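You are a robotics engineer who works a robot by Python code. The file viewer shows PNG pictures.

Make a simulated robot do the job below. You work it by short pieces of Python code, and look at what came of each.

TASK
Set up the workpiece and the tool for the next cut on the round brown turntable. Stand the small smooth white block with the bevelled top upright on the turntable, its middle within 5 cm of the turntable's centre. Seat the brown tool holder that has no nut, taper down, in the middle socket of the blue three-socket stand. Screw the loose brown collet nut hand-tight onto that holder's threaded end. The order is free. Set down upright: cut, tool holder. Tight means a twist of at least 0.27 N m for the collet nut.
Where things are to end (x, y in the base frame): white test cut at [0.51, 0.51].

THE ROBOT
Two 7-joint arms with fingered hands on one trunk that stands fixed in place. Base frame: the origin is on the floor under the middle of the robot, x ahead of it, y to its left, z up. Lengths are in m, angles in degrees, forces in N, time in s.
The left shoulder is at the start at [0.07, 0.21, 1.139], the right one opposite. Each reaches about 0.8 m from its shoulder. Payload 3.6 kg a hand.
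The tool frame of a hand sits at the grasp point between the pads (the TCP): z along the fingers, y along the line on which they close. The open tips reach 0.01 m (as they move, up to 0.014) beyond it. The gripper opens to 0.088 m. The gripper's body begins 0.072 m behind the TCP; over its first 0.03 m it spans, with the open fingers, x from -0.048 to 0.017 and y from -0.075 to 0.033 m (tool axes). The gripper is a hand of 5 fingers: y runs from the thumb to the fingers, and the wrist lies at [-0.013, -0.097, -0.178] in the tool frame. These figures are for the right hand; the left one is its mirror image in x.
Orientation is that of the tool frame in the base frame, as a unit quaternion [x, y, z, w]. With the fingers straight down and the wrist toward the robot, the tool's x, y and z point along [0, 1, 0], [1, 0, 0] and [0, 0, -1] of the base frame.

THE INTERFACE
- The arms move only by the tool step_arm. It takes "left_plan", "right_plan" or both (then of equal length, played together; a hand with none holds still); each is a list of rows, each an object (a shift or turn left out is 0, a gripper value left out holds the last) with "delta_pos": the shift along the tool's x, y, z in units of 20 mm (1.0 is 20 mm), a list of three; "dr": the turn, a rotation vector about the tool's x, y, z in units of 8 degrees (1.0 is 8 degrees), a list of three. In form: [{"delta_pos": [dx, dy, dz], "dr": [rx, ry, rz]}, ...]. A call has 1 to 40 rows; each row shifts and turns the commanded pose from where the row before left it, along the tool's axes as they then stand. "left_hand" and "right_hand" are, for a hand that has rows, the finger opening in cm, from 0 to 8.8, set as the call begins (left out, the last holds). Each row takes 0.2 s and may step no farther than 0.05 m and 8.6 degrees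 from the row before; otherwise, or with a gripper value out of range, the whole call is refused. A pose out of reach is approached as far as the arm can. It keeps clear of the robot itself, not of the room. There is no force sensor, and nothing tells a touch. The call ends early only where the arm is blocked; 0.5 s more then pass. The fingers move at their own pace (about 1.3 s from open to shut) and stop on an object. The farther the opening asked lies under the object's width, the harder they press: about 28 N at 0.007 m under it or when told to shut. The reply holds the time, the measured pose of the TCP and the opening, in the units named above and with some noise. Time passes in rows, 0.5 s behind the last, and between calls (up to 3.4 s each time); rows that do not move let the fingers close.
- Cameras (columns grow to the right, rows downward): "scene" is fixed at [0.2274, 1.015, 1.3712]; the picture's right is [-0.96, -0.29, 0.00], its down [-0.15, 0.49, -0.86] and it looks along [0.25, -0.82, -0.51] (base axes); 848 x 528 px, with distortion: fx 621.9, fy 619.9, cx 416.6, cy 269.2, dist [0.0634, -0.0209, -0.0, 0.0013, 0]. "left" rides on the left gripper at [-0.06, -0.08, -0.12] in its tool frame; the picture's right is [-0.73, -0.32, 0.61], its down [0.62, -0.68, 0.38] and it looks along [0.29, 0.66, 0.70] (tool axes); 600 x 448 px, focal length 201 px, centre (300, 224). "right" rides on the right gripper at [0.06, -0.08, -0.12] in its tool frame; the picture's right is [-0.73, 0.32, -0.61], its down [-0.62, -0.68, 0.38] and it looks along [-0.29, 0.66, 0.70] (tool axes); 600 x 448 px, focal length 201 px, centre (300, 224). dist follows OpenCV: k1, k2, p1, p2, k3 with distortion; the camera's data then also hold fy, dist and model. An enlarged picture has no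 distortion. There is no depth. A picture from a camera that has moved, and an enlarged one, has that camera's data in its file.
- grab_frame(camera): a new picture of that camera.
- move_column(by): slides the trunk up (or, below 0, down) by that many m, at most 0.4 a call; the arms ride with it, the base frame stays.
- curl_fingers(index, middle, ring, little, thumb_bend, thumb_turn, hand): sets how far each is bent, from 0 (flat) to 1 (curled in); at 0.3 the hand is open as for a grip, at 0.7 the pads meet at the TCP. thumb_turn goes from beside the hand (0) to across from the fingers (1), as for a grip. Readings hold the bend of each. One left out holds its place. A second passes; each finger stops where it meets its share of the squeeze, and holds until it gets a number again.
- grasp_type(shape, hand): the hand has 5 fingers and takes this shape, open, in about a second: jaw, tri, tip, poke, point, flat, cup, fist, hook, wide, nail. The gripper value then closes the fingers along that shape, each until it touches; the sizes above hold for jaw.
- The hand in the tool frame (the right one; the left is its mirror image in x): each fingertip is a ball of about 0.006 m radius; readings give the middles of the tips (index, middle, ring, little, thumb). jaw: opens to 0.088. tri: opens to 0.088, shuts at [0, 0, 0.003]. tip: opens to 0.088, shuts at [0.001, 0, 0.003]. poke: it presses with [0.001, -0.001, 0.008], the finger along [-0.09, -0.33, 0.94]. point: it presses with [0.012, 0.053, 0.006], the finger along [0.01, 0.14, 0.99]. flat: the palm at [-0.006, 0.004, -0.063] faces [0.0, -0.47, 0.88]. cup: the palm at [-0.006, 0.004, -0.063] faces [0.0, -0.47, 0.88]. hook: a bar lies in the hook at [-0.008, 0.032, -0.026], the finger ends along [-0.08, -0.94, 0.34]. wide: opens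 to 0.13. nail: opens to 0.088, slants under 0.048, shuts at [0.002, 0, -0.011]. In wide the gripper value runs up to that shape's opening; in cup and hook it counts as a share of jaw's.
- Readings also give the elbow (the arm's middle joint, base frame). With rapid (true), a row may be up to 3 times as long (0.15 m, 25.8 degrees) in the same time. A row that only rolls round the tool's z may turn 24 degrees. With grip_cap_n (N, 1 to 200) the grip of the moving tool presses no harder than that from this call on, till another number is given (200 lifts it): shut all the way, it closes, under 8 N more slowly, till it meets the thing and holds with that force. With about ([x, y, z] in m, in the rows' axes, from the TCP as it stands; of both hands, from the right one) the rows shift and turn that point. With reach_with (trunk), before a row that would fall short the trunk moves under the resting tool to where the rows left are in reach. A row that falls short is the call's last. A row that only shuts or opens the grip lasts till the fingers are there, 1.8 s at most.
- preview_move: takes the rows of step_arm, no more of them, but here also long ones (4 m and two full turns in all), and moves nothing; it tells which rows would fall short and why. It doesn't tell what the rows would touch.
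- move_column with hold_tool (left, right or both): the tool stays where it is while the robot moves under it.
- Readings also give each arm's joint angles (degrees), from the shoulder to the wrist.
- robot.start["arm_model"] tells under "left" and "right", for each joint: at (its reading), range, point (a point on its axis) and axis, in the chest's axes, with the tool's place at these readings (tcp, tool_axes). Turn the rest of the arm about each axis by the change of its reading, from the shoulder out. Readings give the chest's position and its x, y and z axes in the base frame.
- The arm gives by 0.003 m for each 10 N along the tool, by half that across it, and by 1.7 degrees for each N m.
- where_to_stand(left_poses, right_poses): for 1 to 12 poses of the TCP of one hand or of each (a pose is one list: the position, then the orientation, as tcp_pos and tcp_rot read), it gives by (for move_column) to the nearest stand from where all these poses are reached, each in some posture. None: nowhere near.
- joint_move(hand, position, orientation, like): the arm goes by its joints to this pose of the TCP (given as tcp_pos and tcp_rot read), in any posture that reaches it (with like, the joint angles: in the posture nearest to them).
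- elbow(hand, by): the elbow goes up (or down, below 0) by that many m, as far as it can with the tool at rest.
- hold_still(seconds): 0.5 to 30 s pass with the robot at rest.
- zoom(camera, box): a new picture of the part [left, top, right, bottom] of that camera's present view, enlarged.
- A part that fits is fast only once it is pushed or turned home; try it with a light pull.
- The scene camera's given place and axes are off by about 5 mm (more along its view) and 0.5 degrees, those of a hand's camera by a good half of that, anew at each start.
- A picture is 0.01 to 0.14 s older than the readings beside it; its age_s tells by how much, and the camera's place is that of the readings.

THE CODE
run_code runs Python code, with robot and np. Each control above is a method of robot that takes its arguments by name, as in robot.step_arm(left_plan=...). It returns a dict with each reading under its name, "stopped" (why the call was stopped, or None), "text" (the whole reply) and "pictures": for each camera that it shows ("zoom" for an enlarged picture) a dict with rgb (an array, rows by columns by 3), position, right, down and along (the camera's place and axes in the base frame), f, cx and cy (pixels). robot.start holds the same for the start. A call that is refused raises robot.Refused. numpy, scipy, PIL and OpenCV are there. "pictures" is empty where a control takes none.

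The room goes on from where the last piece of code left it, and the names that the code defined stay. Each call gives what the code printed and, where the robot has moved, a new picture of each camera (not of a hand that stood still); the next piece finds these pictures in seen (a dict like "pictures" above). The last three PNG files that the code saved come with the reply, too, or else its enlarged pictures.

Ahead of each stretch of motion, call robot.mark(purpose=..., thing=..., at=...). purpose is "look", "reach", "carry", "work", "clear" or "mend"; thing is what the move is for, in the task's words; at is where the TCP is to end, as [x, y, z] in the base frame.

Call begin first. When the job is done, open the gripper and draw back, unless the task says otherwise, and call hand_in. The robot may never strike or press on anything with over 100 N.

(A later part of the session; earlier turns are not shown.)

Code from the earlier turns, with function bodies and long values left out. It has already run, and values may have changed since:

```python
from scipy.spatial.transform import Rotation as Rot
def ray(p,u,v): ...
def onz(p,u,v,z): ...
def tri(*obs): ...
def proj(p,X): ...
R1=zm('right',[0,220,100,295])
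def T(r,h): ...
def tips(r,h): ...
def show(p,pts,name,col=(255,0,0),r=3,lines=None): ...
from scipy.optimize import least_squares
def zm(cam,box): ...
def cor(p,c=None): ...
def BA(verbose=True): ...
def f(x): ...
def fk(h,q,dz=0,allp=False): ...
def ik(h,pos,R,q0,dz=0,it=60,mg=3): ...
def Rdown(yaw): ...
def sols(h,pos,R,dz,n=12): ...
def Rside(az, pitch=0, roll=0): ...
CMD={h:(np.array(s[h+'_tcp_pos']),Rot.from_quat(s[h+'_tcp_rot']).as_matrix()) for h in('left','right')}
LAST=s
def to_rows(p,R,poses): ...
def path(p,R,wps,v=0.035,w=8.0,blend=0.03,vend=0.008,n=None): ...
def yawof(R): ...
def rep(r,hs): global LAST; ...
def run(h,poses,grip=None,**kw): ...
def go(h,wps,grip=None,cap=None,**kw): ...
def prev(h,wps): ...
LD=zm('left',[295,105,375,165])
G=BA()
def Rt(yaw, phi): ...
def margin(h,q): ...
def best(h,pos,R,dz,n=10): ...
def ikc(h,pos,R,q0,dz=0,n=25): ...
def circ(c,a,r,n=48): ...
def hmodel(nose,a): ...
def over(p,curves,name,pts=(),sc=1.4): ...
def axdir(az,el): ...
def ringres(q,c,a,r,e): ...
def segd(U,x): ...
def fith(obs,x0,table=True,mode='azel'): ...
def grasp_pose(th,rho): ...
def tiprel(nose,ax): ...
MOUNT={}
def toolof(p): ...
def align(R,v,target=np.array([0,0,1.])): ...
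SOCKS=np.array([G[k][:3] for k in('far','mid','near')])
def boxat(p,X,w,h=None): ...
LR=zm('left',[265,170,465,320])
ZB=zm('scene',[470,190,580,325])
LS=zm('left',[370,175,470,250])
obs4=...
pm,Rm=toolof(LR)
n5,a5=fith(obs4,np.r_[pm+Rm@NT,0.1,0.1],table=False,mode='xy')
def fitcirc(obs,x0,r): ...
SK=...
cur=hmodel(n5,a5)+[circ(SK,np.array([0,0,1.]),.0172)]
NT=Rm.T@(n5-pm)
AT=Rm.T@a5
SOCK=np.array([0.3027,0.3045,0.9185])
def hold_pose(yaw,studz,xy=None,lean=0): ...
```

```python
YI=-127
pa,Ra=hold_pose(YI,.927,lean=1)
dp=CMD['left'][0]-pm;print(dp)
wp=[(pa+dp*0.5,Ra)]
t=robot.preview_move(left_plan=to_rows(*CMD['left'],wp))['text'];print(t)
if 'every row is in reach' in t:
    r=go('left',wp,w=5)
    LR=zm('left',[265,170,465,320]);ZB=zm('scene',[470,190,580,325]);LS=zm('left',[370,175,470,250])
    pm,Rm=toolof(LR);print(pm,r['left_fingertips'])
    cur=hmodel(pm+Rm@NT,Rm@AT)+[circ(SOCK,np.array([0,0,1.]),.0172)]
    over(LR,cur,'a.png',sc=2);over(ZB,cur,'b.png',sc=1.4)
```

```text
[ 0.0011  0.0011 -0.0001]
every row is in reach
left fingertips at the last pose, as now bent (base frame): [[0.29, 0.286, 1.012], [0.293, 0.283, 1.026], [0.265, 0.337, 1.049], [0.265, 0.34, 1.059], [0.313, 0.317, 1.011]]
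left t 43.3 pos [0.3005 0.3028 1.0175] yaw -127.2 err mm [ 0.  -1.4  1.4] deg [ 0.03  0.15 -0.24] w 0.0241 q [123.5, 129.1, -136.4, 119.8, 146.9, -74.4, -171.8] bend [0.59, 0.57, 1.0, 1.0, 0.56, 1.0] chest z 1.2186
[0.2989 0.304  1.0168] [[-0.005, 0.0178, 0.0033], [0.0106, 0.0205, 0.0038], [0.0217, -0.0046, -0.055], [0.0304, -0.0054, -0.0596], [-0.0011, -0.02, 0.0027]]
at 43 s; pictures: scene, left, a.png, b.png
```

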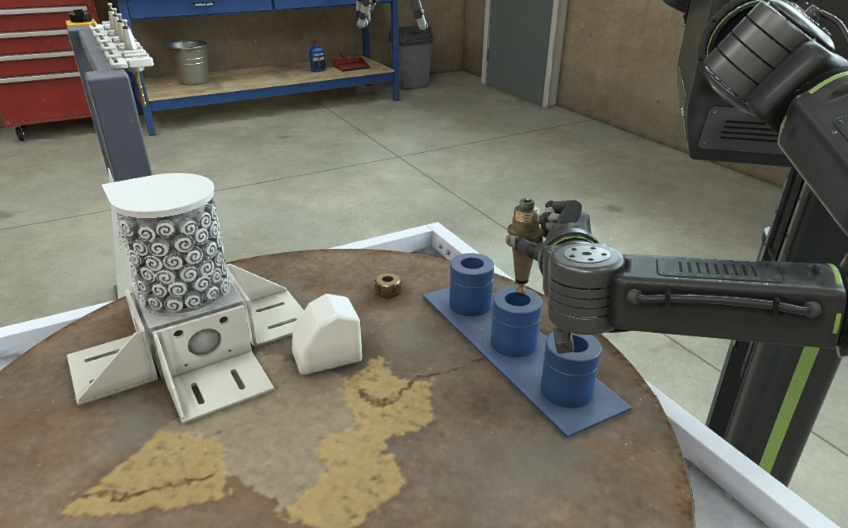

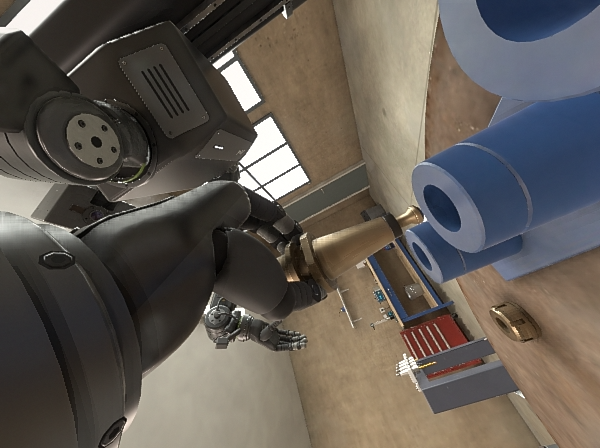

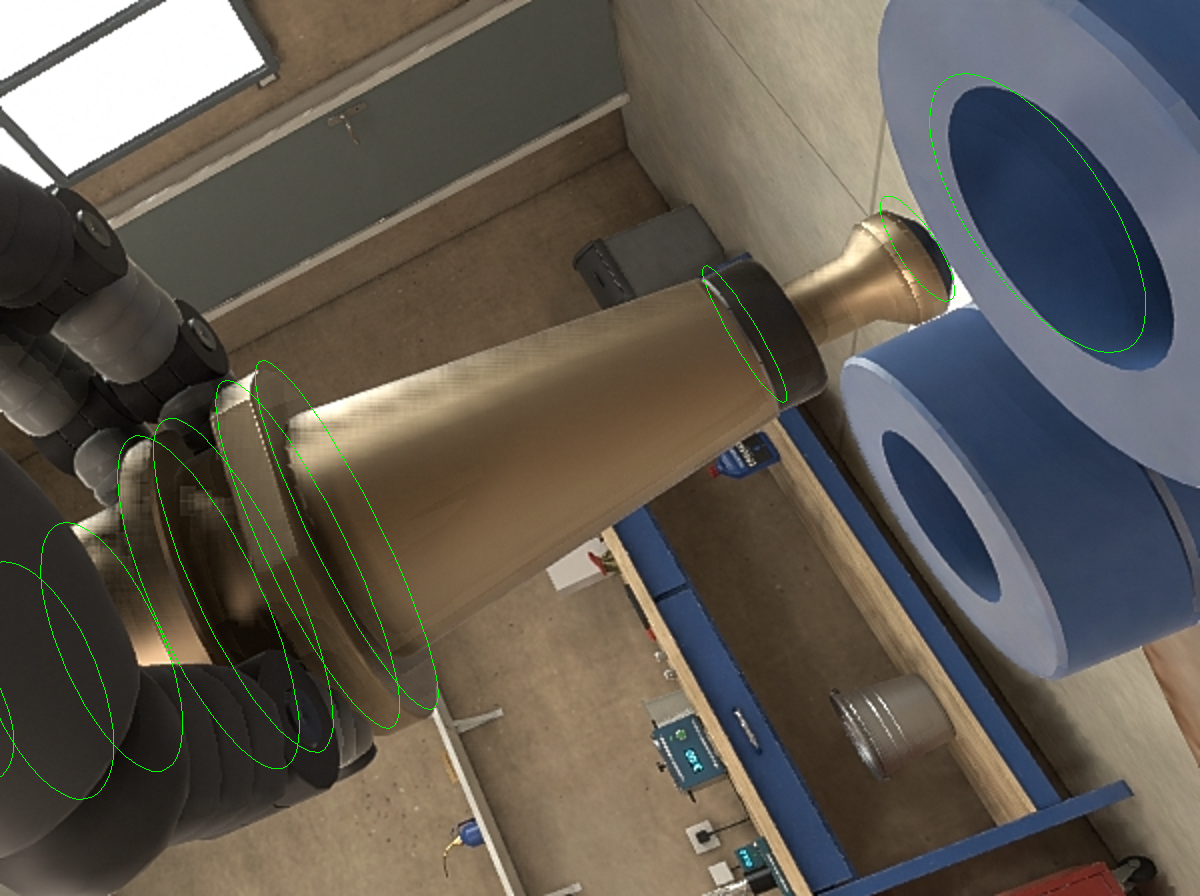

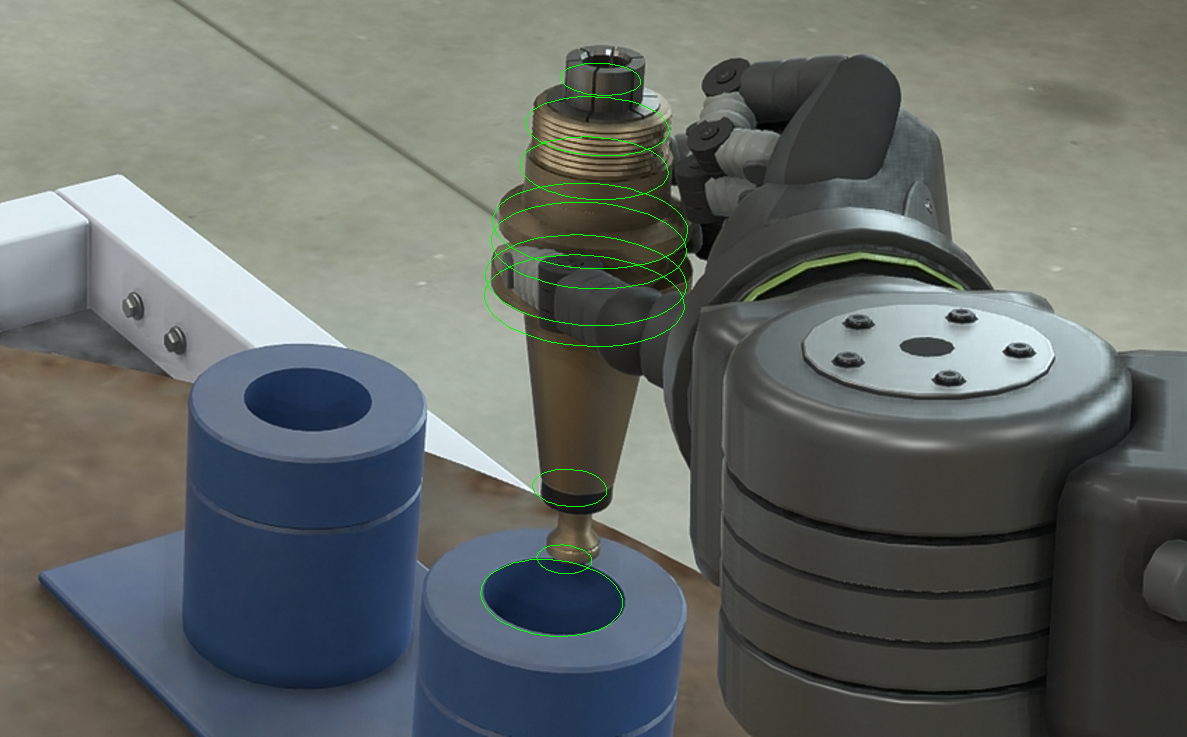

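```python
LT=zm('left',[375,170,475,245]);ZC=zm('scene',[490,265,550,315]);ZD=zm('scene',[495,192,555,242])
```

```text
at 43 s; pictures: 112_zoom.png, 113_zoom.png, 114_zoom.png
```

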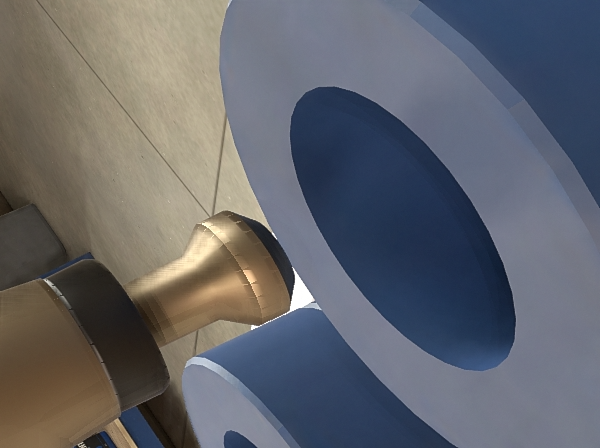

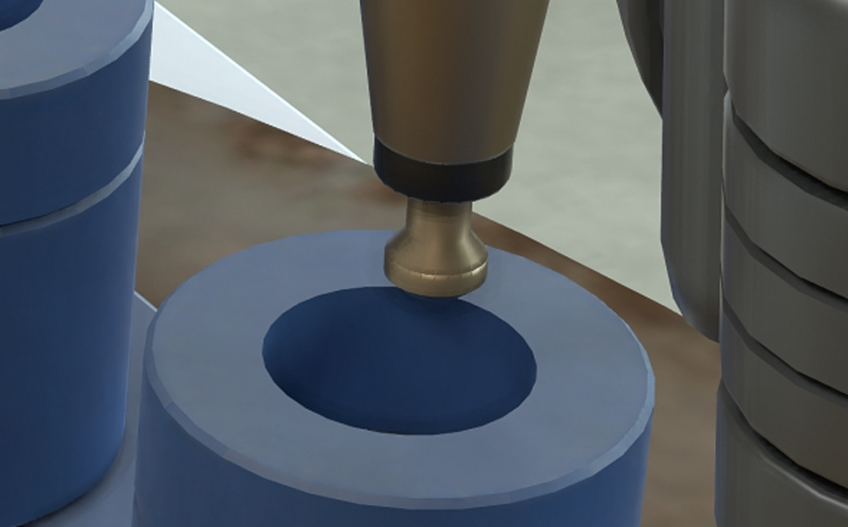

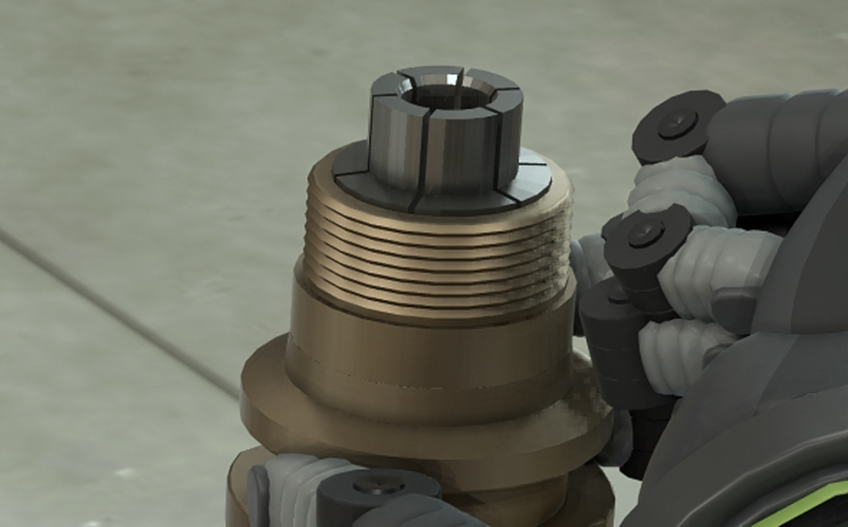

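```python
def shifted(p,d):
    q=cor(p)
    if p['cam']!='scene': q['position']=q['position']+d
    return q
UP=np.array([0,0,1.])
def fitrel(hobs,sobs,n0,verbose=True):
    def f(x):
        a=np.r_[x[3:5],1];a/=np.linalg.norm(a);d=x[5:8];S=np.r_[x[8:10],SOCK[2]];r=list(d/0.002)
        for p,h,rad,e in hobs:
            U=proj(shifted(p,d),circ(x[:3]-(0.130-h)*a,a,rad,90));r+=[segd(U,np.array(u,float))/2 for u in e]
        for p,e in sobs:
            U=proj(shifted(p,d),circ(S,UP,.0172,90));r+=[segd(U,np.array(u,float))/2 for u in e]
        return np.array(r)
    o=least_squares(f,np.r_[n0,0,0,0,0,0,SOCK[:2]],x_scale=[.001]*3+[.02]*2+[.001]*5,loss='soft_l1');x=o.x
    sd=np.sqrt(np.diag(np.linalg.inv(o.jac.T@o.jac)))
    a=np.r_[x[3:5],1];a/=np.linalg.norm(a)
    print('nose',x[:3],'axis',a,'cam off',x[5:8],'sock',x[8:10],'sd',sd,'res',o.fun.round(1))
    return x[:3],a,x[5:8],np.r_[x[8:10],SOCK[2]]
hobs=[(ZD,.130,.0089,[(371,88),(447,66),(523,97),(445,119)]),(ZD,.1195,.0126,[(333,172),(440,215),(552,182)]),(ZD,.0935,.0222,[(240,378),(420,461),(300,438)]),
(ZC,.0232,.0088,[(374,135),(440,164),(513,143)]),(ZC,.003,.0066,[(385,266),(487,272),(435,297)]),
(LT,.0232,.0088,[(43,279),(92,345),(120,414)]),(LT,.003,.0066,[(226,210),(272,260),(288,312)]),
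(LR,.0742,.023,[(133,186),(125,199),(148,277),(211,359)]),(LR,.0795,.023,[(106,207),(131,286)])]
sobs=[(ZC,[(262,350),(380,286),(537,371),(420,435)]),(LT,[(327,86),(290,135),(515,325),(478,371),(440,170),(350,280)])]
n6,a6,d6,S6=fitrel(hobs,sobs,np.array([.302,.304,1.06]))
print('stud-sock',n6-.13*a6-S6,'flange-sock',n6-.056*a6-S6)
```

```text
nose [0.3022 0.298  1.0593] axis [ 0.0298 -0.0492  0.9983] cam off [-0.0028 -0.0023  0.0006] sock [0.302  0.3041] sd [0.0002 0.0009 0.0003 0.0021 0.0065 0.0003 0.0008 0.0003 0.0002 0.0003] res [-1.4 -1.2  0.3 -0.2  0.9 -0.2 -1.7  0.1 -1.8  1.4  0.2  2.5  3.2  0.6
  0.3 -0.3 -1.2 -0.4 -0.2  0.3  1.3  0.  -0.4 -0.3 -0.5  0.1 -0.1 -1.
 -0.4 -0.1  1.3  0.3  0.3  0.7 -0.1  1.1 -0.2  1.1  0.2 -1.8  0.4]
stud-sock [-0.0036  0.0003  0.011 ] flange-sock [-0.0014 -0.0033  0.0848]
at 43 s; pictures: none, as the robot has not moved
```

```python
p0,R0=CMD['left']
wp=[(p0+[.0020,.0025,-.008],R0)]
t=robot.preview_move(left_plan=to_rows(*CMD['left'],wp))['text'];print(t)
if 'every row is in reach' in t:
    r=go('left',wp)
    r=robot.move_column(by=-0.052)
    for h in CMD: CMD[h]=(CMD[h][0]+[0,0,-.052],CMD[h][1])
    rep(r,['left'])
    LR=zm('left',[265,170,465,320]);ZB=zm('scene',[470,225,600,385])
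```

```text
every row is in reach
left fingertips at the last pose, as now bent (base frame): [[0.292, 0.289, 1.005], [0.295, 0.286, 1.019], [0.267, 0.34, 1.041], [0.267, 0.342, 1.051], [0.315, 0.319, 1.005]]
left t 44.2 pos [0.3005 0.3043 1.0099] yaw -127.1 err mm [-2.  -2.4  1.8] deg [-0.06  0.09 -0.13] w 0.0213 q [124.3, 128.6, -138.1, 118.5, 146.6, -74.5, -173.0] bend [0.6, 0.56, 1.0, 1.0, 0.6, 1.0] chest z 1.2186
left t 45.5 pos [0.3019 0.3051 0.957 ] yaw -127.2 err mm [-0.6 -1.6  0.9] deg [ 0.03  0.15 -0.24] w 0.022 q [125.5, 129.3, -138.6, 118.3, 145.8, -75.0, -172.3] bend [0.59, 0.59, 1.0, 1.0, 0.57, 1.0] chest z 1.1674
at 46 s; pictures: scene, right, left, 118_zoom.png, 119_zoom.png
```

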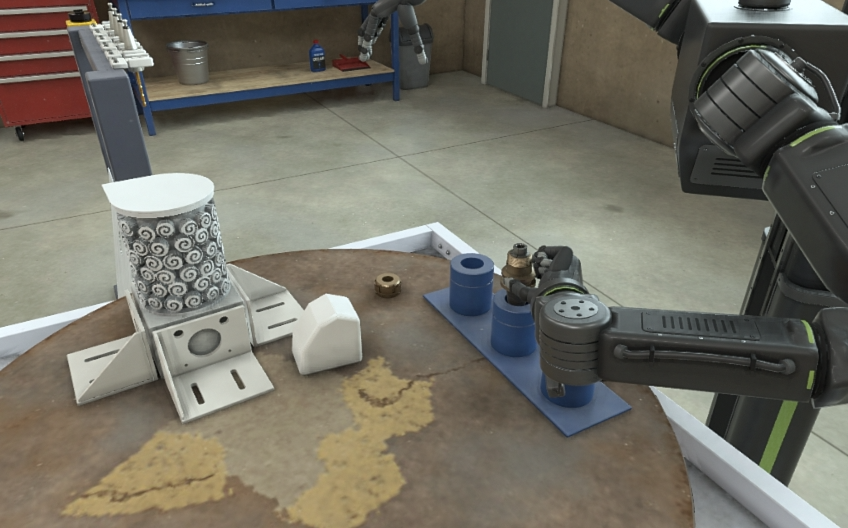

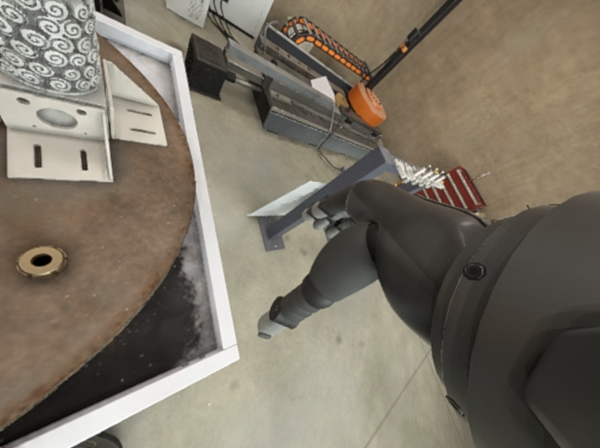

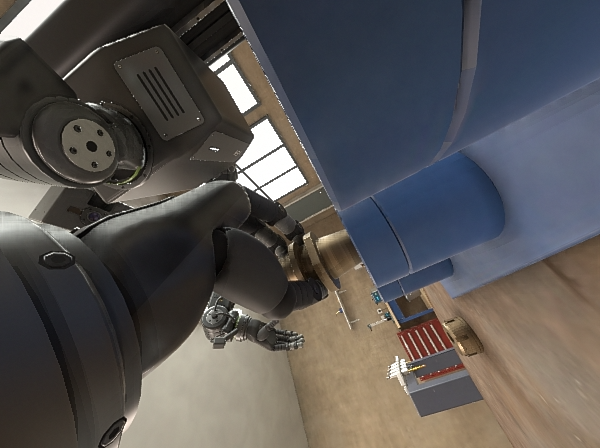

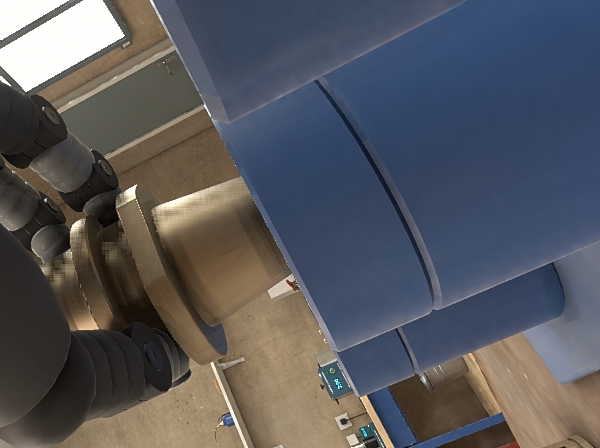

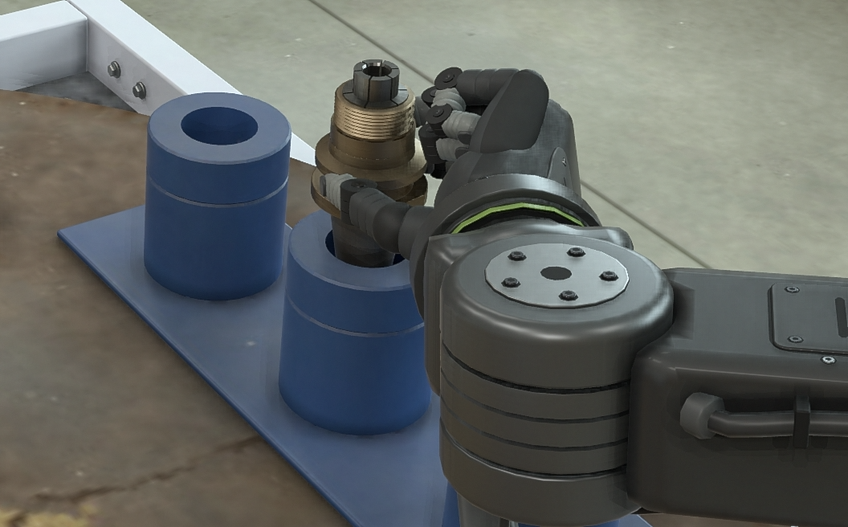

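```python
r=robot.move_column(by=-0.023)
for h in CMD: CMD[h]=(CMD[h][0]+[0,0,-.023],CMD[h][1])
rep(r,['left'])
LR=zm('left',[250,200,370,290]);ZB=zm('scene',[470,245,580,355])
```

```text
left t 46.7 pos [0.3003 0.3042 0.935 ] yaw -127.1 err mm [-2.2 -2.5  1.9] deg [-0.19  0.23 -0.14] w 0.022 q [125.8, 129.4, -138.7, 118.0, 145.8, -75.3, -172.1] bend [0.59, 0.57, 1.0, 1.0, 0.6, 1.0] chest z 1.1446
at 47 s; pictures: scene, right, left, 122_zoom.png, 123_zoom.png
```

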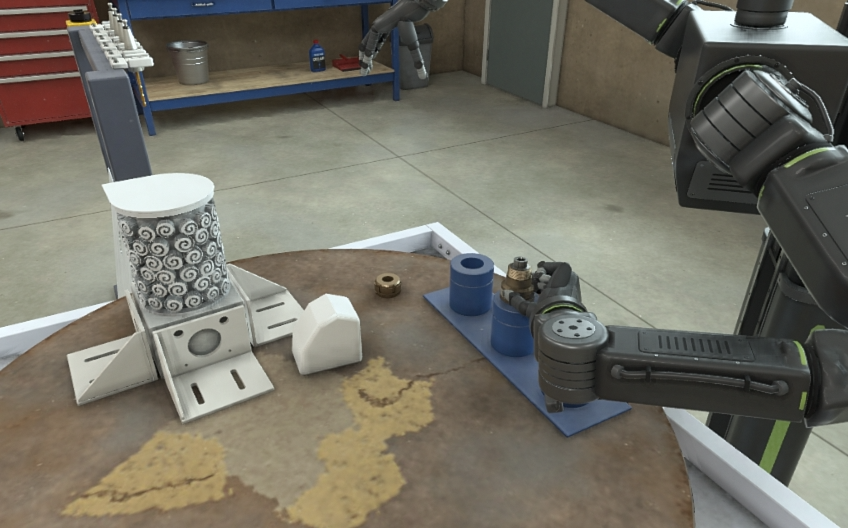

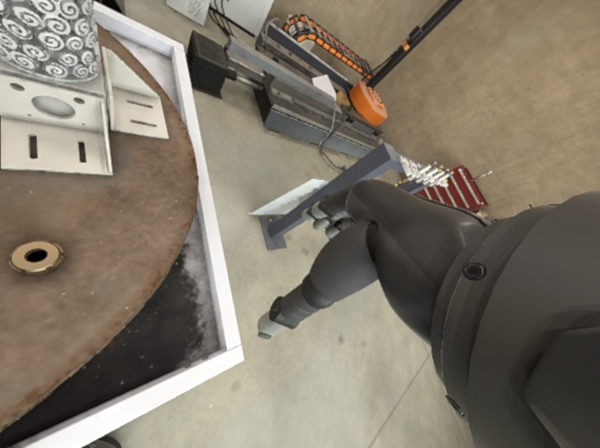

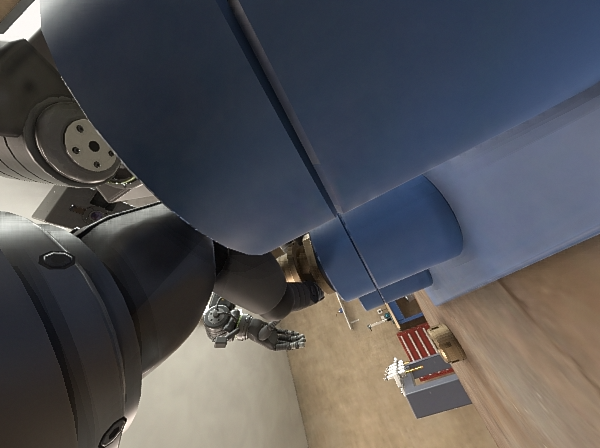

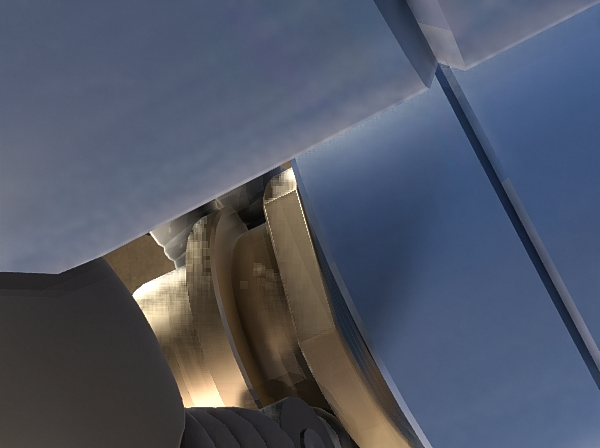

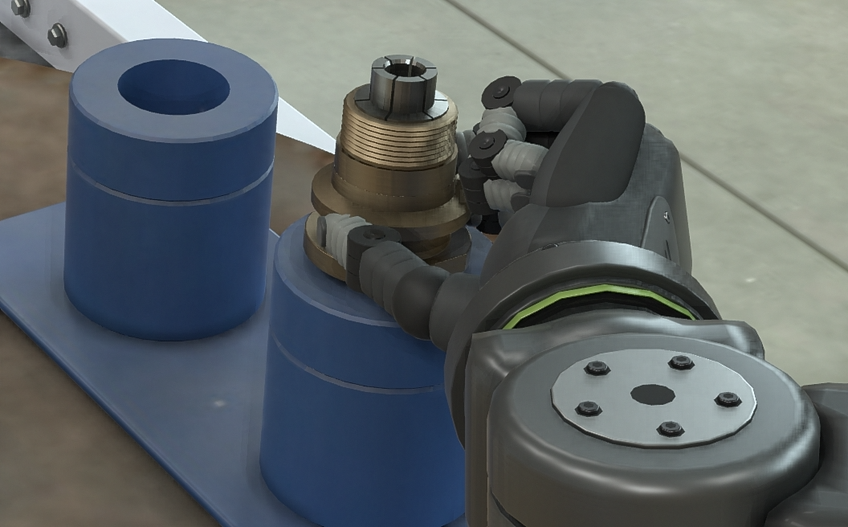

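```python
robot.mark(purpose='clear',thing='brown tool holder',at=[0.301,0.305,1.09])
r=run('left',[CMD['left']],grip=7.0)
print(r['left_fingertips'])
ZB=zm('scene',[470,245,580,355])
```

```text
left t 48.5 pos [0.301  0.3036 0.9335] yaw -127.2 err mm [-1.5 -3.1  0.4] deg [-0.03  0.18 -0.16] w 0.0708 q [125.8, 129.4, -138.9, 118.0, 145.6, -75.1, -172.3] bend [0.38, 0.38, 0.95, 0.97, 0.37, 0.98] chest z 1.1452
[[-0.0065, 0.0405, 0.0032], [0.0066, 0.0414, 0.0032], [0.021, -0.0056, -0.0462], [0.0309, -0.0075, -0.053], [-0.0001, -0.0414, 0.0031]]
at 48 s; pictures: scene, left, 126_zoom.png
```

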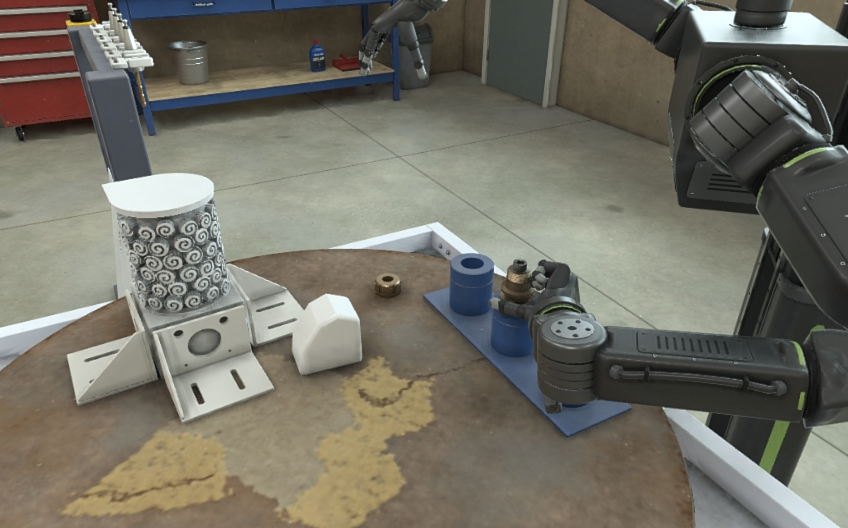

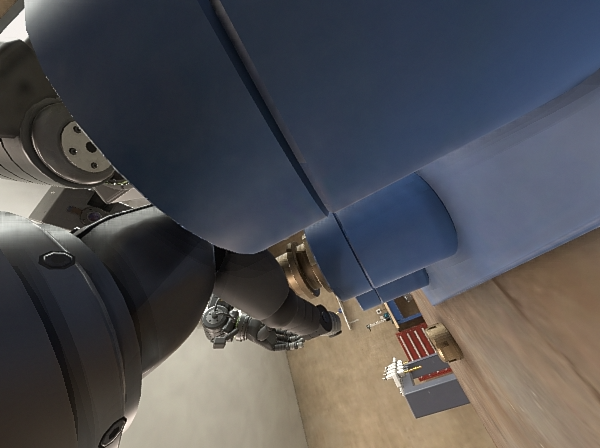

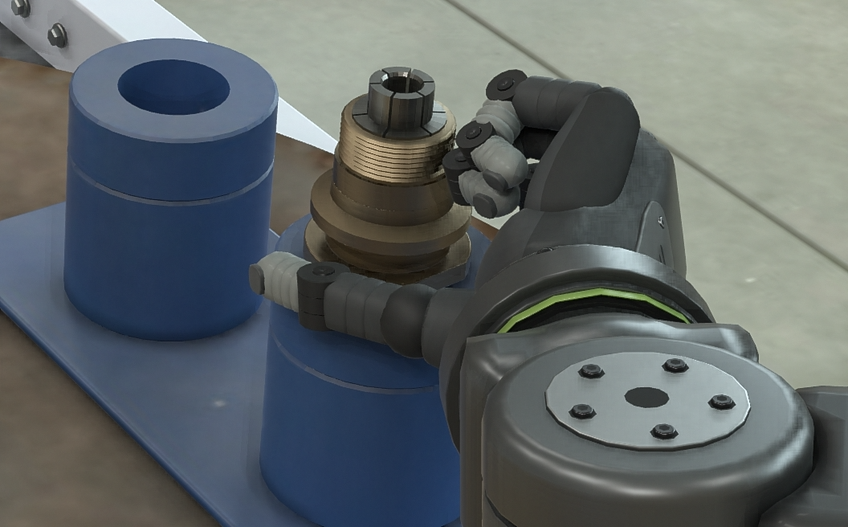

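```python
r=robot.move_column(by=0.15)
for h in CMD: CMD[h]=(CMD[h][0]+[0,0,.15],CMD[h][1])
rep(r,['left','right'])
ZE=zm('scene',[480,250,555,325]);ZF=zm('scene',[355,262,420,310])
```

```text
left t 50.9 pos [0.3015 0.3047 1.0831] yaw -127.1 err mm [-1. -2. -0.] deg [-0.06  0.09 -0.13] w 0.0712 q [125.6, 129.2, -138.8, 118.1, 145.8, -74.9, -172.4] bend [0.38, 0.38, 0.95, 0.97, 0.37, 0.98] chest z 1.2933
right t 50.9 pos [0.5692 0.0172 1.2811] yaw 0.0 err mm [ 1.  -0.2 -2.5] deg [-0.08  0.08  0.  ] w 0.0877 q [118.0, 14.4, -97.1, 84.3, -97.8, 79.8, -108.9] bend [0.3, 0.3, 0.3, 0.3, 0.3, 0.97] chest z 1.2933
at 51 s; pictures: scene, right, left, 129_zoom.png, 130_zoom.png
```

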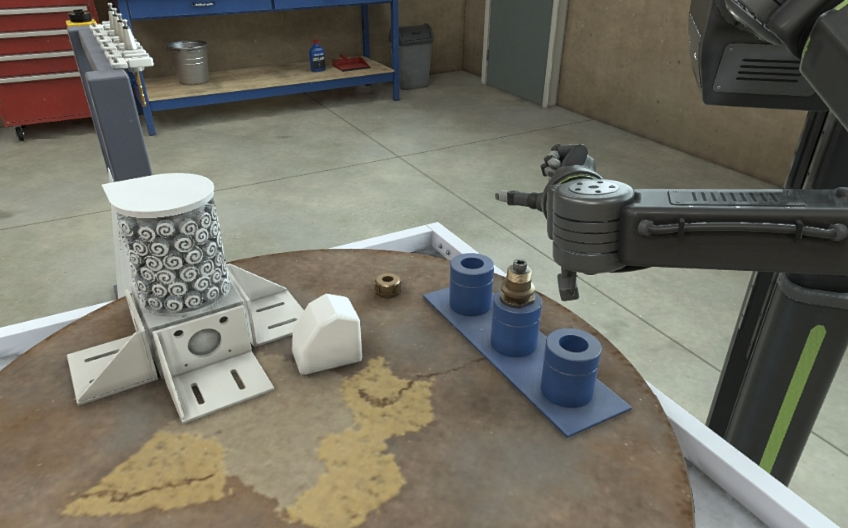

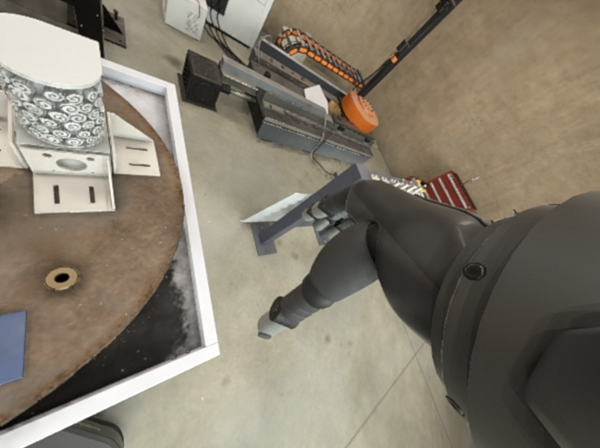

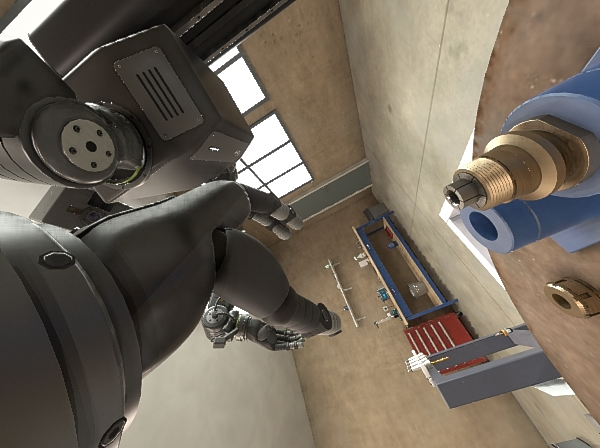

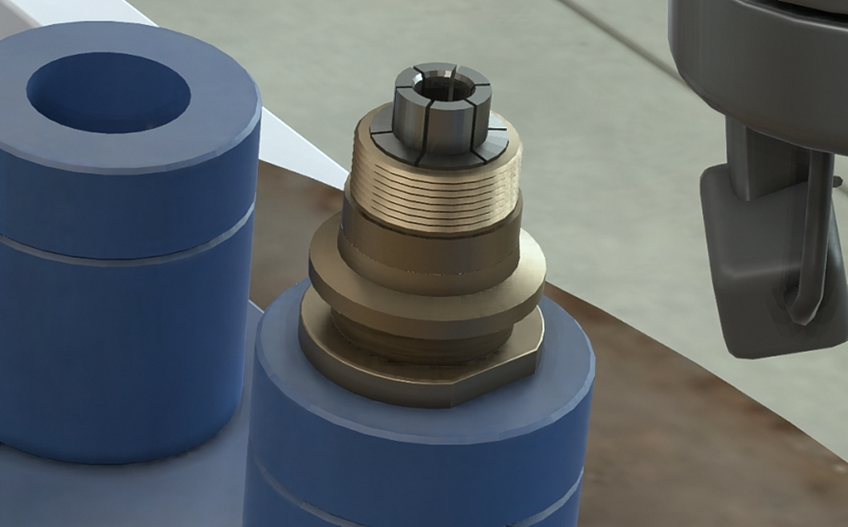

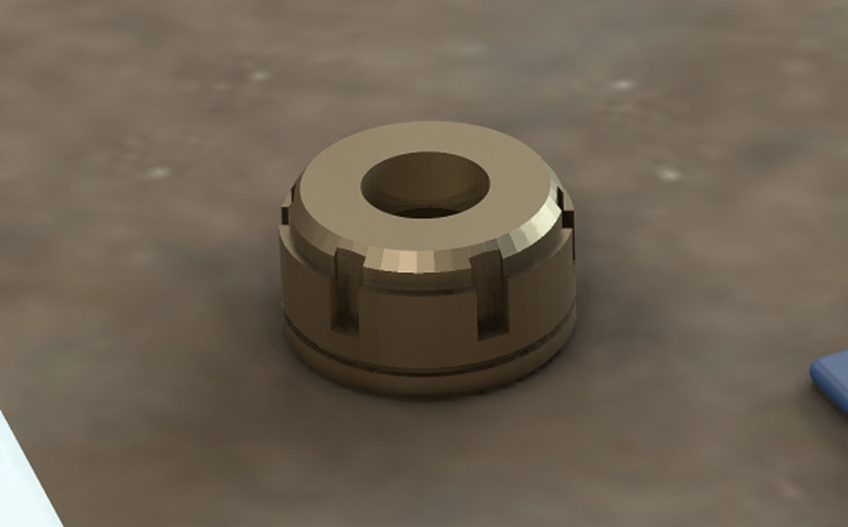

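```python
LU=zm('left',[435,110,600,234]);LV=zm('left',[530,265,600,325])
```

```text
at 51 s; pictures: 132_zoom.png, 133_zoom.png
```

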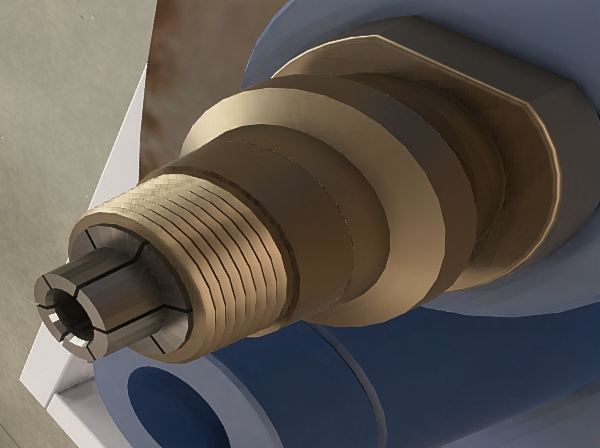

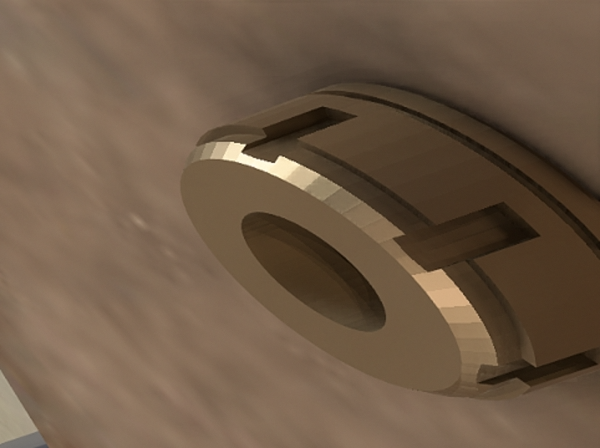

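```python
hobs=[(ZE,.130,.0089,[(395,83),(443,63),(492,89),(443,110)]),(ZE,.1195,.0126,[(369,131),(436,169),(508,137)]),(ZE,.0935,.0222,[(308,257),(428,320),(546,268)]),
(LU,.130,.0089,[(44,275),(34,293),(91,362),(95,327)]),(LU,.1195,.0126,[(87,232),(147,242),(193,310),(164,354)]),(LU,.0935,.0222,[(270,88),(400,153),(445,235),(370,323)])]
nH,aH=fith(hobs,[.302,.304,.975,0,0],table=False,mode='xy')
q=cor(ZE);print('scene only, z=.974',onz(q,443.5,86.5,.974), 'flat corners',onz(q,454,381,.924)-SOCK,onz(q,540,345,.924)-SOCK)
NU=fitcirc([(ZF,[(361,185),(426,151),(490,185),(426,218)]),(LV,[(242,226),(258,212),(385,315),(368,330)]),(R1,[(135,215),(225,164),(280,200),(190,250)]),(LD,[(206,196),(250,150),(263,163),(220,207)])],G['nut'],.0092)
for y0,y1 in[(-35,-200),(-45,-215),(-45,-230),(-55,-245)]:
    wp=[([.42,.26,1.05],Rt(-85,30)),(np.r_[NU[:2],.92],Rdown(-60)),(np.r_[NU[:2],.855],Rdown(-60)),(np.r_[NU[:2],.95],Rdown(-60)),(np.r_[nH[:2],1.01],Rdown(y0)),(np.r_[nH[:2],.975],Rdown(y0)),(np.r_[nH[:2],.975],Rdown((y0+y1)/2)),(np.r_[nH[:2],.975],Rdown(y1))]
    print(y0,y1,robot.preview_move(left_plan=to_rows(*CMD['left'],[(np.array(a),b) for a,b in wp]))['text'].split('\n')[0])
q=np.array([30,98,-57,127,104,-19,-51.])
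for y in range(-40,-241,-20):
    q,ok=ikc('left',np.r_[nH[:2],.972],Rdown(y),q,.155,10);print(y,ok,q.round(),fk('left',q,.155,True)[2][3].round(2))
```

```text
[ 0.3024  0.3136  0.9811 -0.0078  0.062 ] res [ -1.8  -3.2   0.6  -1.1  -0.7  -1.4   0.9   0.9   1.1   0.4  -0.9 -11.8
  -0.6  -0.6  -7.1   1.    4.5   0.1  -6.1  -7.6   0.5  -2.3]
scene only, z=.974 [0.3032 0.3017 0.974 ] flat corners [-0.0086  0.0186  0.0055] [-0.0224  0.0019  0.0055]
circle [0.5179 0.2192 0.8625] [ -6.9   8.2  12.7  -6.3   4.8 -15.3   9.6  19.2  -3.6  -7.6   7.7   8.3
  -3.2   8.3   5.1  -6. ]
-35 -200 every row is in reach
-45 -215 left hand would fall short: row 8 (row 8: joint 3, 6 at its end (1 is at the shoulder); short by 0.002 m and 9.0 degrees; another posture of the arm reaches the last pose; with reach_with the robot looks for a place from which the rows are in reach)
-45 -230 left hand would fall short: row 8 (row 8: joint 3, 6 at its end (1 is at the shoulder); short by 0.003 m and 23.0 degrees; another posture of the arm reaches the last pose; with reach_with the robot looks for a place from which the rows are in reach)
-55 -245 left hand would fall short: row 8 (row 8: joint 3, 6 at its end (1 is at the shoulder); short by 0.002 m and 39.0 degrees; another posture of the arm reaches the last pose; with reach_with the robot looks for a place from which the rows are in reach)
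-40 True [ 30. 104. -74. 135.  62. -15.   6.] [0.05 0.51 1.34]
-60 True [ 36. 101. -74. 129. 107. -25. -54.] [0.06 0.52 1.32]
-80 True [ 27.  97. -61. 123. 119. -40. -78.] [0.08 0.52 1.31]
-100 True [  8.  90. -37. 118. 118. -57. -90.] [0.09 0.52 1.28]
-120 True [  32.   83.  -56.  115.  113.  -74. -100.] [0.12 0.51 1.25]
-140 True [  89.   78. -116.  113.  115.  -77. -115.] [0.16 0.5  1.28]
-160 True [ 104.   68. -135.  113.  115.  -79. -128.] [0.2  0.49 1.31]
-180 True [ 107.   61. -140.  115.  111.  -81. -139.] [0.23 0.47 1.32]
-200 True [ 110.   55. -145.  119.  105.  -81. -149.] [0.26 0.45 1.34]
-220 False [ 110.   50. -147.  124.   96.  -81. -156.] [0.27 0.44 1.34]
-240 False [ 109.   48. -147.  128.   85.  -81. -165.] [0.28 0.43 1.34]
at 51 s; pictures: scene
```

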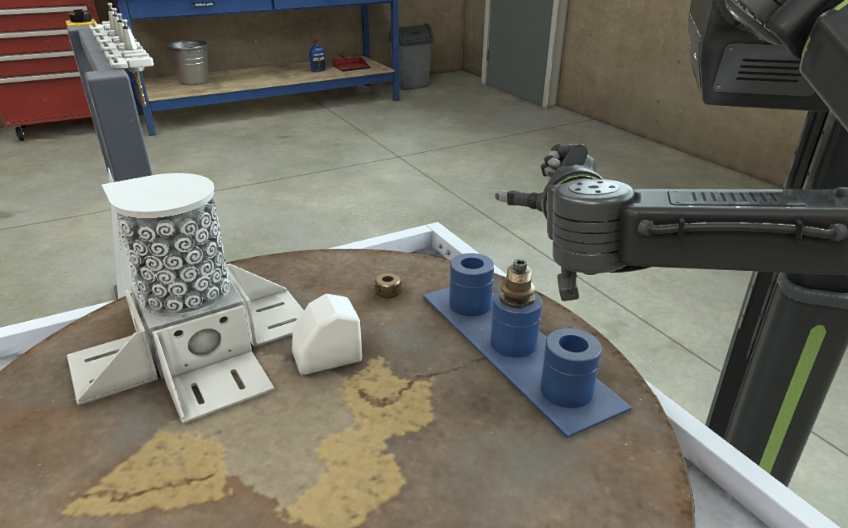

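```python
NU=np.array([0.5170,0.2180,0.8625])
robot.mark(purpose='reach',thing='brown collet nut',at=[0.517,0.218,0.855])
r=go('left',[(np.array([.43,.255,1.04]),Rt(-85,28)),(np.r_[NU[:2],.94],Rdown(-60)),(np.r_[NU[:2],.885],Rdown(-60))],grip=6.4,blend=.04)
LW=zm('left',[255,215,395,320]);ZG=zm('scene',[340,235,440,310])
def nutmodel(top,a=UP): return [circ(top,a,.0092),circ(top,a,.018),circ(top-a*.0055,a,.021),circ(top-a*.0215,a,.021)]
over(LW,nutmodel(NU),'a.png',tips(LAST,'left')[[0,1,4]],sc=2);over(ZG,nutmodel(NU),'b.png',tips(LAST,'left')[[0,1,4]])
print(toolof(LW)[0],r['left_fingertips'])
```

```text
left t 54.6 pos [0.5155 0.2147 0.8857] yaw -60.2 err mm [-1.5 -3.3  0.7] deg [-0.11 -0.03 -0.2 ] w 0.0648 q [78.3, 51.1, -116.5, 86.9, 116.8, -22.3, -48.2] bend [0.41, 0.41, 0.95, 0.96, 0.4, 0.99] chest z 1.2942
[0.5154 0.2164 0.8864] [[-0.0073, 0.0384, 0.0032], [0.0065, 0.038, 0.0026], [0.0208, -0.0061, -0.046], [0.0307, -0.0069, -0.0521], [-0.0004, -0.0384, 0.0026]]
at 55 s; pictures: scene, left, a.png, b.png
```

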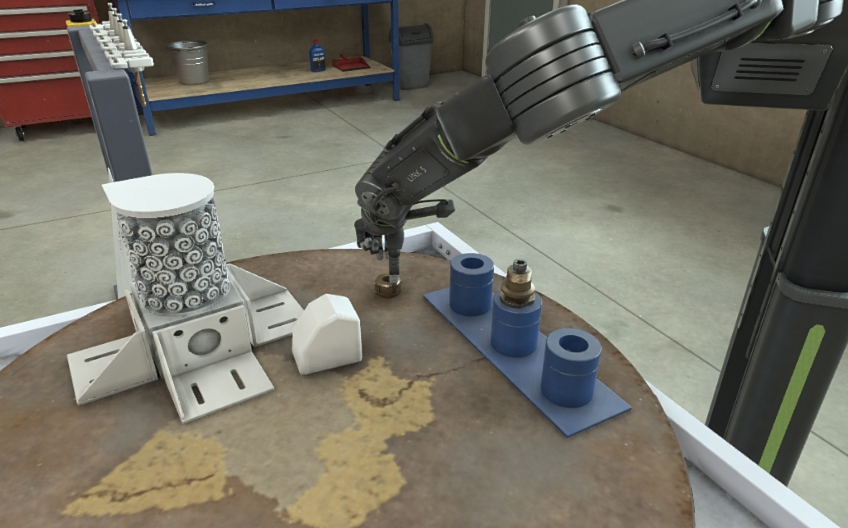

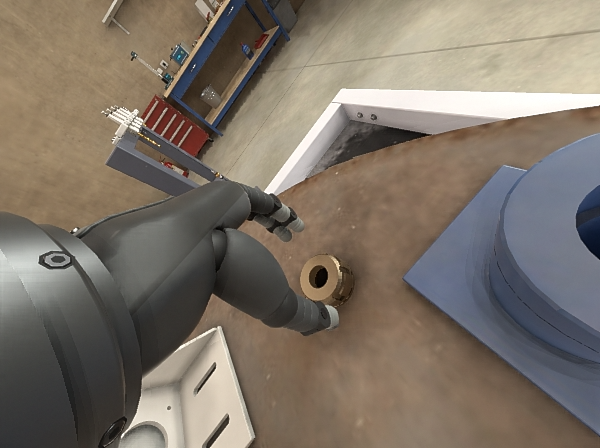

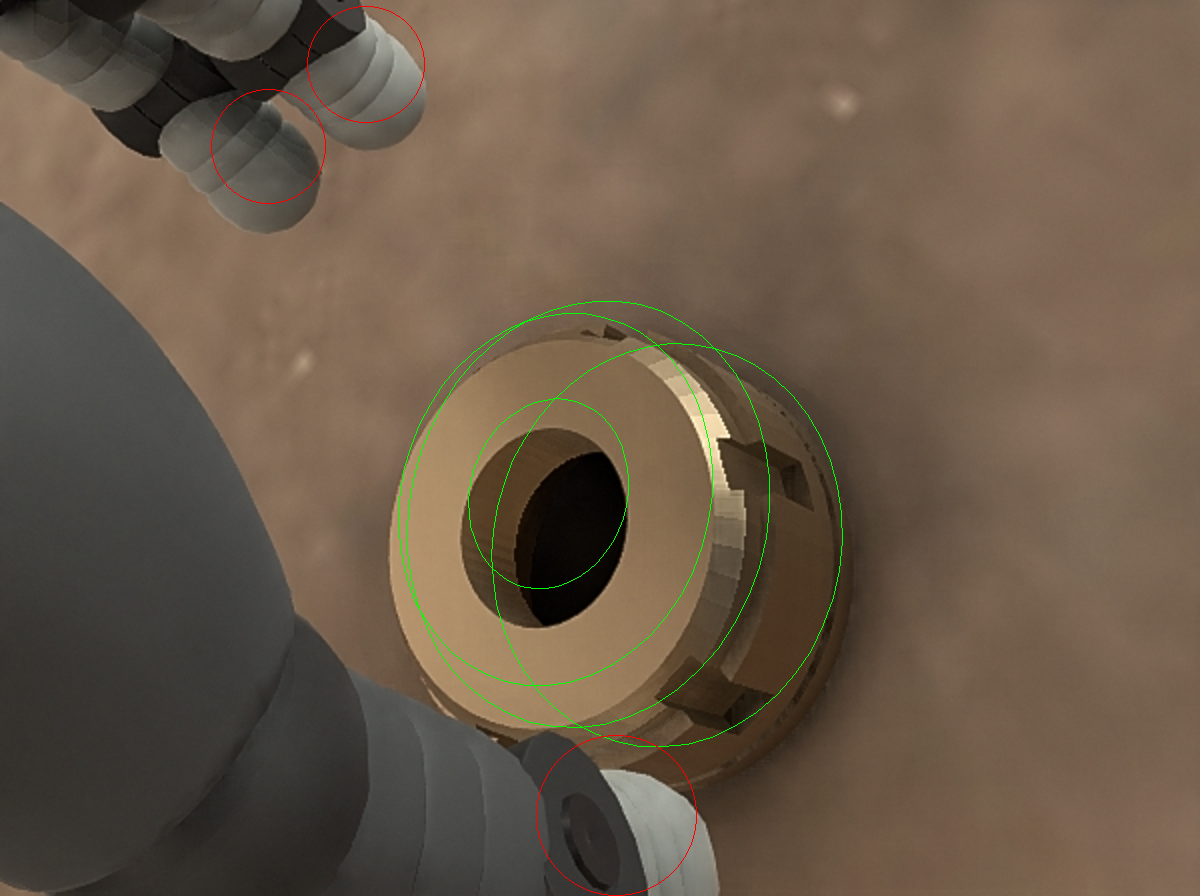

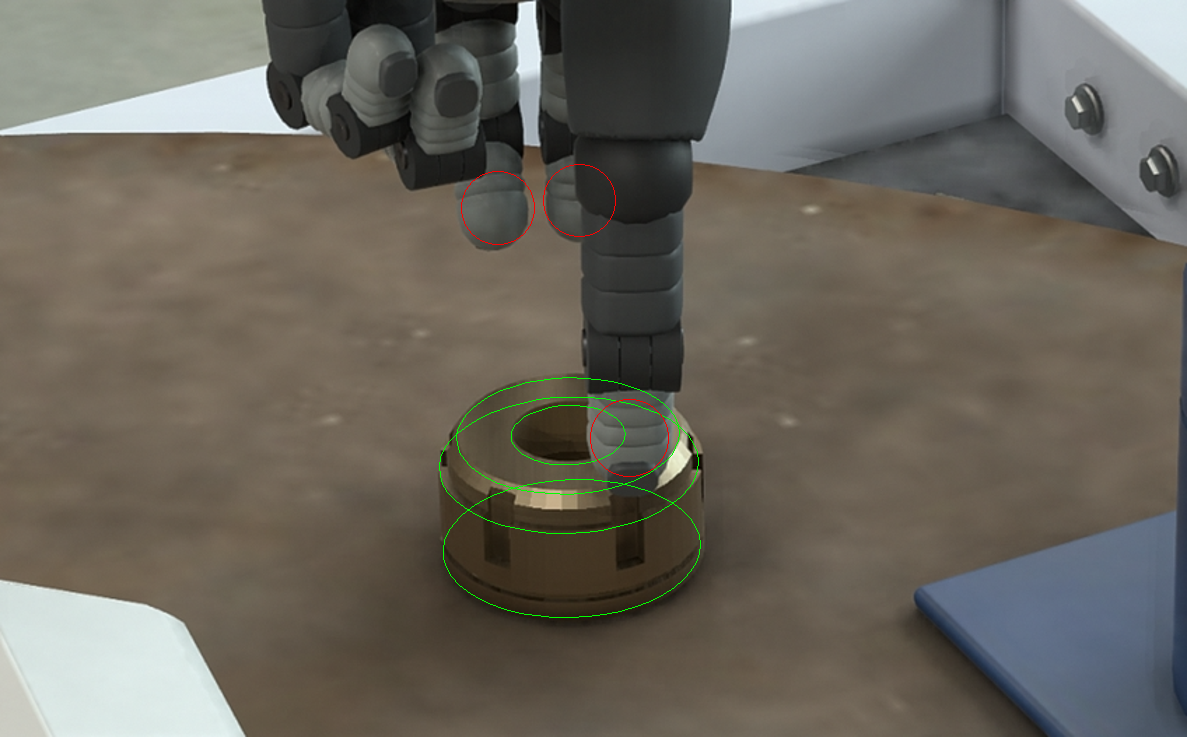

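```python
pm,Rm=toolof(LW);ft=np.array(LAST['left_fingertips']);q=cor(LW)
tp=pm+ft@Rm.T
print('tips predicted',proj(q,tp[[0,1,4]]),' seen: index (186,48) middle (132,89) thumb (~318,425)')
for X,(u,v) in zip(tp[[0,1]],[(186,48),(132,89)]):
    o,d=ray(q,u,v);Y=o+d*((X-o)@d);print('tip offset tool',Rm.T@(Y-X))
e=[(230.5,270),(277,214),(314,257),(268,314)]
for z in(.861,.863,.865):
    Q=np.array([onz(q,u,v,z) for u,v in e]);o=least_squares(lambda c:np.linalg.norm(Q[:,:2]-c[:2],axis=1)-c[2],[.517,.218,.009]);print(z,o.x,'tool',Rm.T@(np.r_[o.x[:2],z]-pm))
qs=cor(ZG)
for X,(u,v) in zip(tp[[1,4]],[(493/1.4,215/1.4),(632/1.4,455/1.4)]):
    o,d=ray(qs,u,v);Y=o+d*((X-o)@d);print('scene tip offset base',Y-X)
print('nut scene',onz(qs,403.5,202.5,.863) if 0 else onz(cor(ZF),425.5,185,.863))
```

```text
tips predicted [[180.2584  38.196 ]
 [131.3462  79.5854]
 [305.5417 419.1354]]  seen: index (186,48) middle (132,89) thumb (~318,425)
tip offset tool [ 0.0004 -0.0018  0.0015]
tip offset tool [ 0.0011 -0.0014  0.0008]
0.861 [0.5182 0.221  0.0096] tool [ 0.0048 -0.0025  0.0254]
0.863 [0.5169 0.2215 0.0095] tool [ 0.0039 -0.0036  0.0234]
0.865 [0.5156 0.2219 0.0094] tool [ 0.003  -0.0046  0.0214]
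scene tip offset base [-0.      0.0005 -0.0008]
scene tip offset base [-0.0012  0.001  -0.0022]
nut scene [0.5167 0.2177 0.863 ]
at 55 s; pictures: none, as the robot has not moved
```

```python
p0,R0=CMD['left']
r=go('left',[(p0+R0@[.0025,-.001,.0305],R0)])
r=run('left',[CMD['left']],grip=0,grip_cap_n=18)
print(r['left_fingertips'])
LX=zm('left',[245,205,365,295]);ZH=zm('scene',[350,255,425,311])
```

```text
left t 55.9 pos [0.5142 0.216  0.8551] yaw -60.2 err mm [-4.5 -4.1  0.6] deg [-0.11 -0.03 -0.2 ] w 0.0648 q [71.8, 49.0, -112.5, 81.6, 119.0, -22.0, -53.6] bend [0.41, 0.41, 0.95, 0.96, 0.4, 0.99] chest z 1.2942
left t 57.8 pos [0.5146 0.216  0.8548] yaw -60.2 err mm [-4.1 -4.1  0.3] deg [-0.11 -0.03 -0.2 ] w 0.0327 q [71.7, 49.0, -112.4, 81.5, 119.0, -22.0, -53.7] bend [0.57, 0.56, 0.97, 0.98, 0.55, 1.0] chest z 1.2942
[[-0.0078, 0.0199, 0.0033], [0.0086, 0.0225, 0.0033], [0.0209, -0.0058, -0.0493], [0.0301, -0.0057, -0.0536], [0.0, -0.0258, 0.0035]]
at 58 s; pictures: scene, left, 145_zoom.png, 146_zoom.png
```

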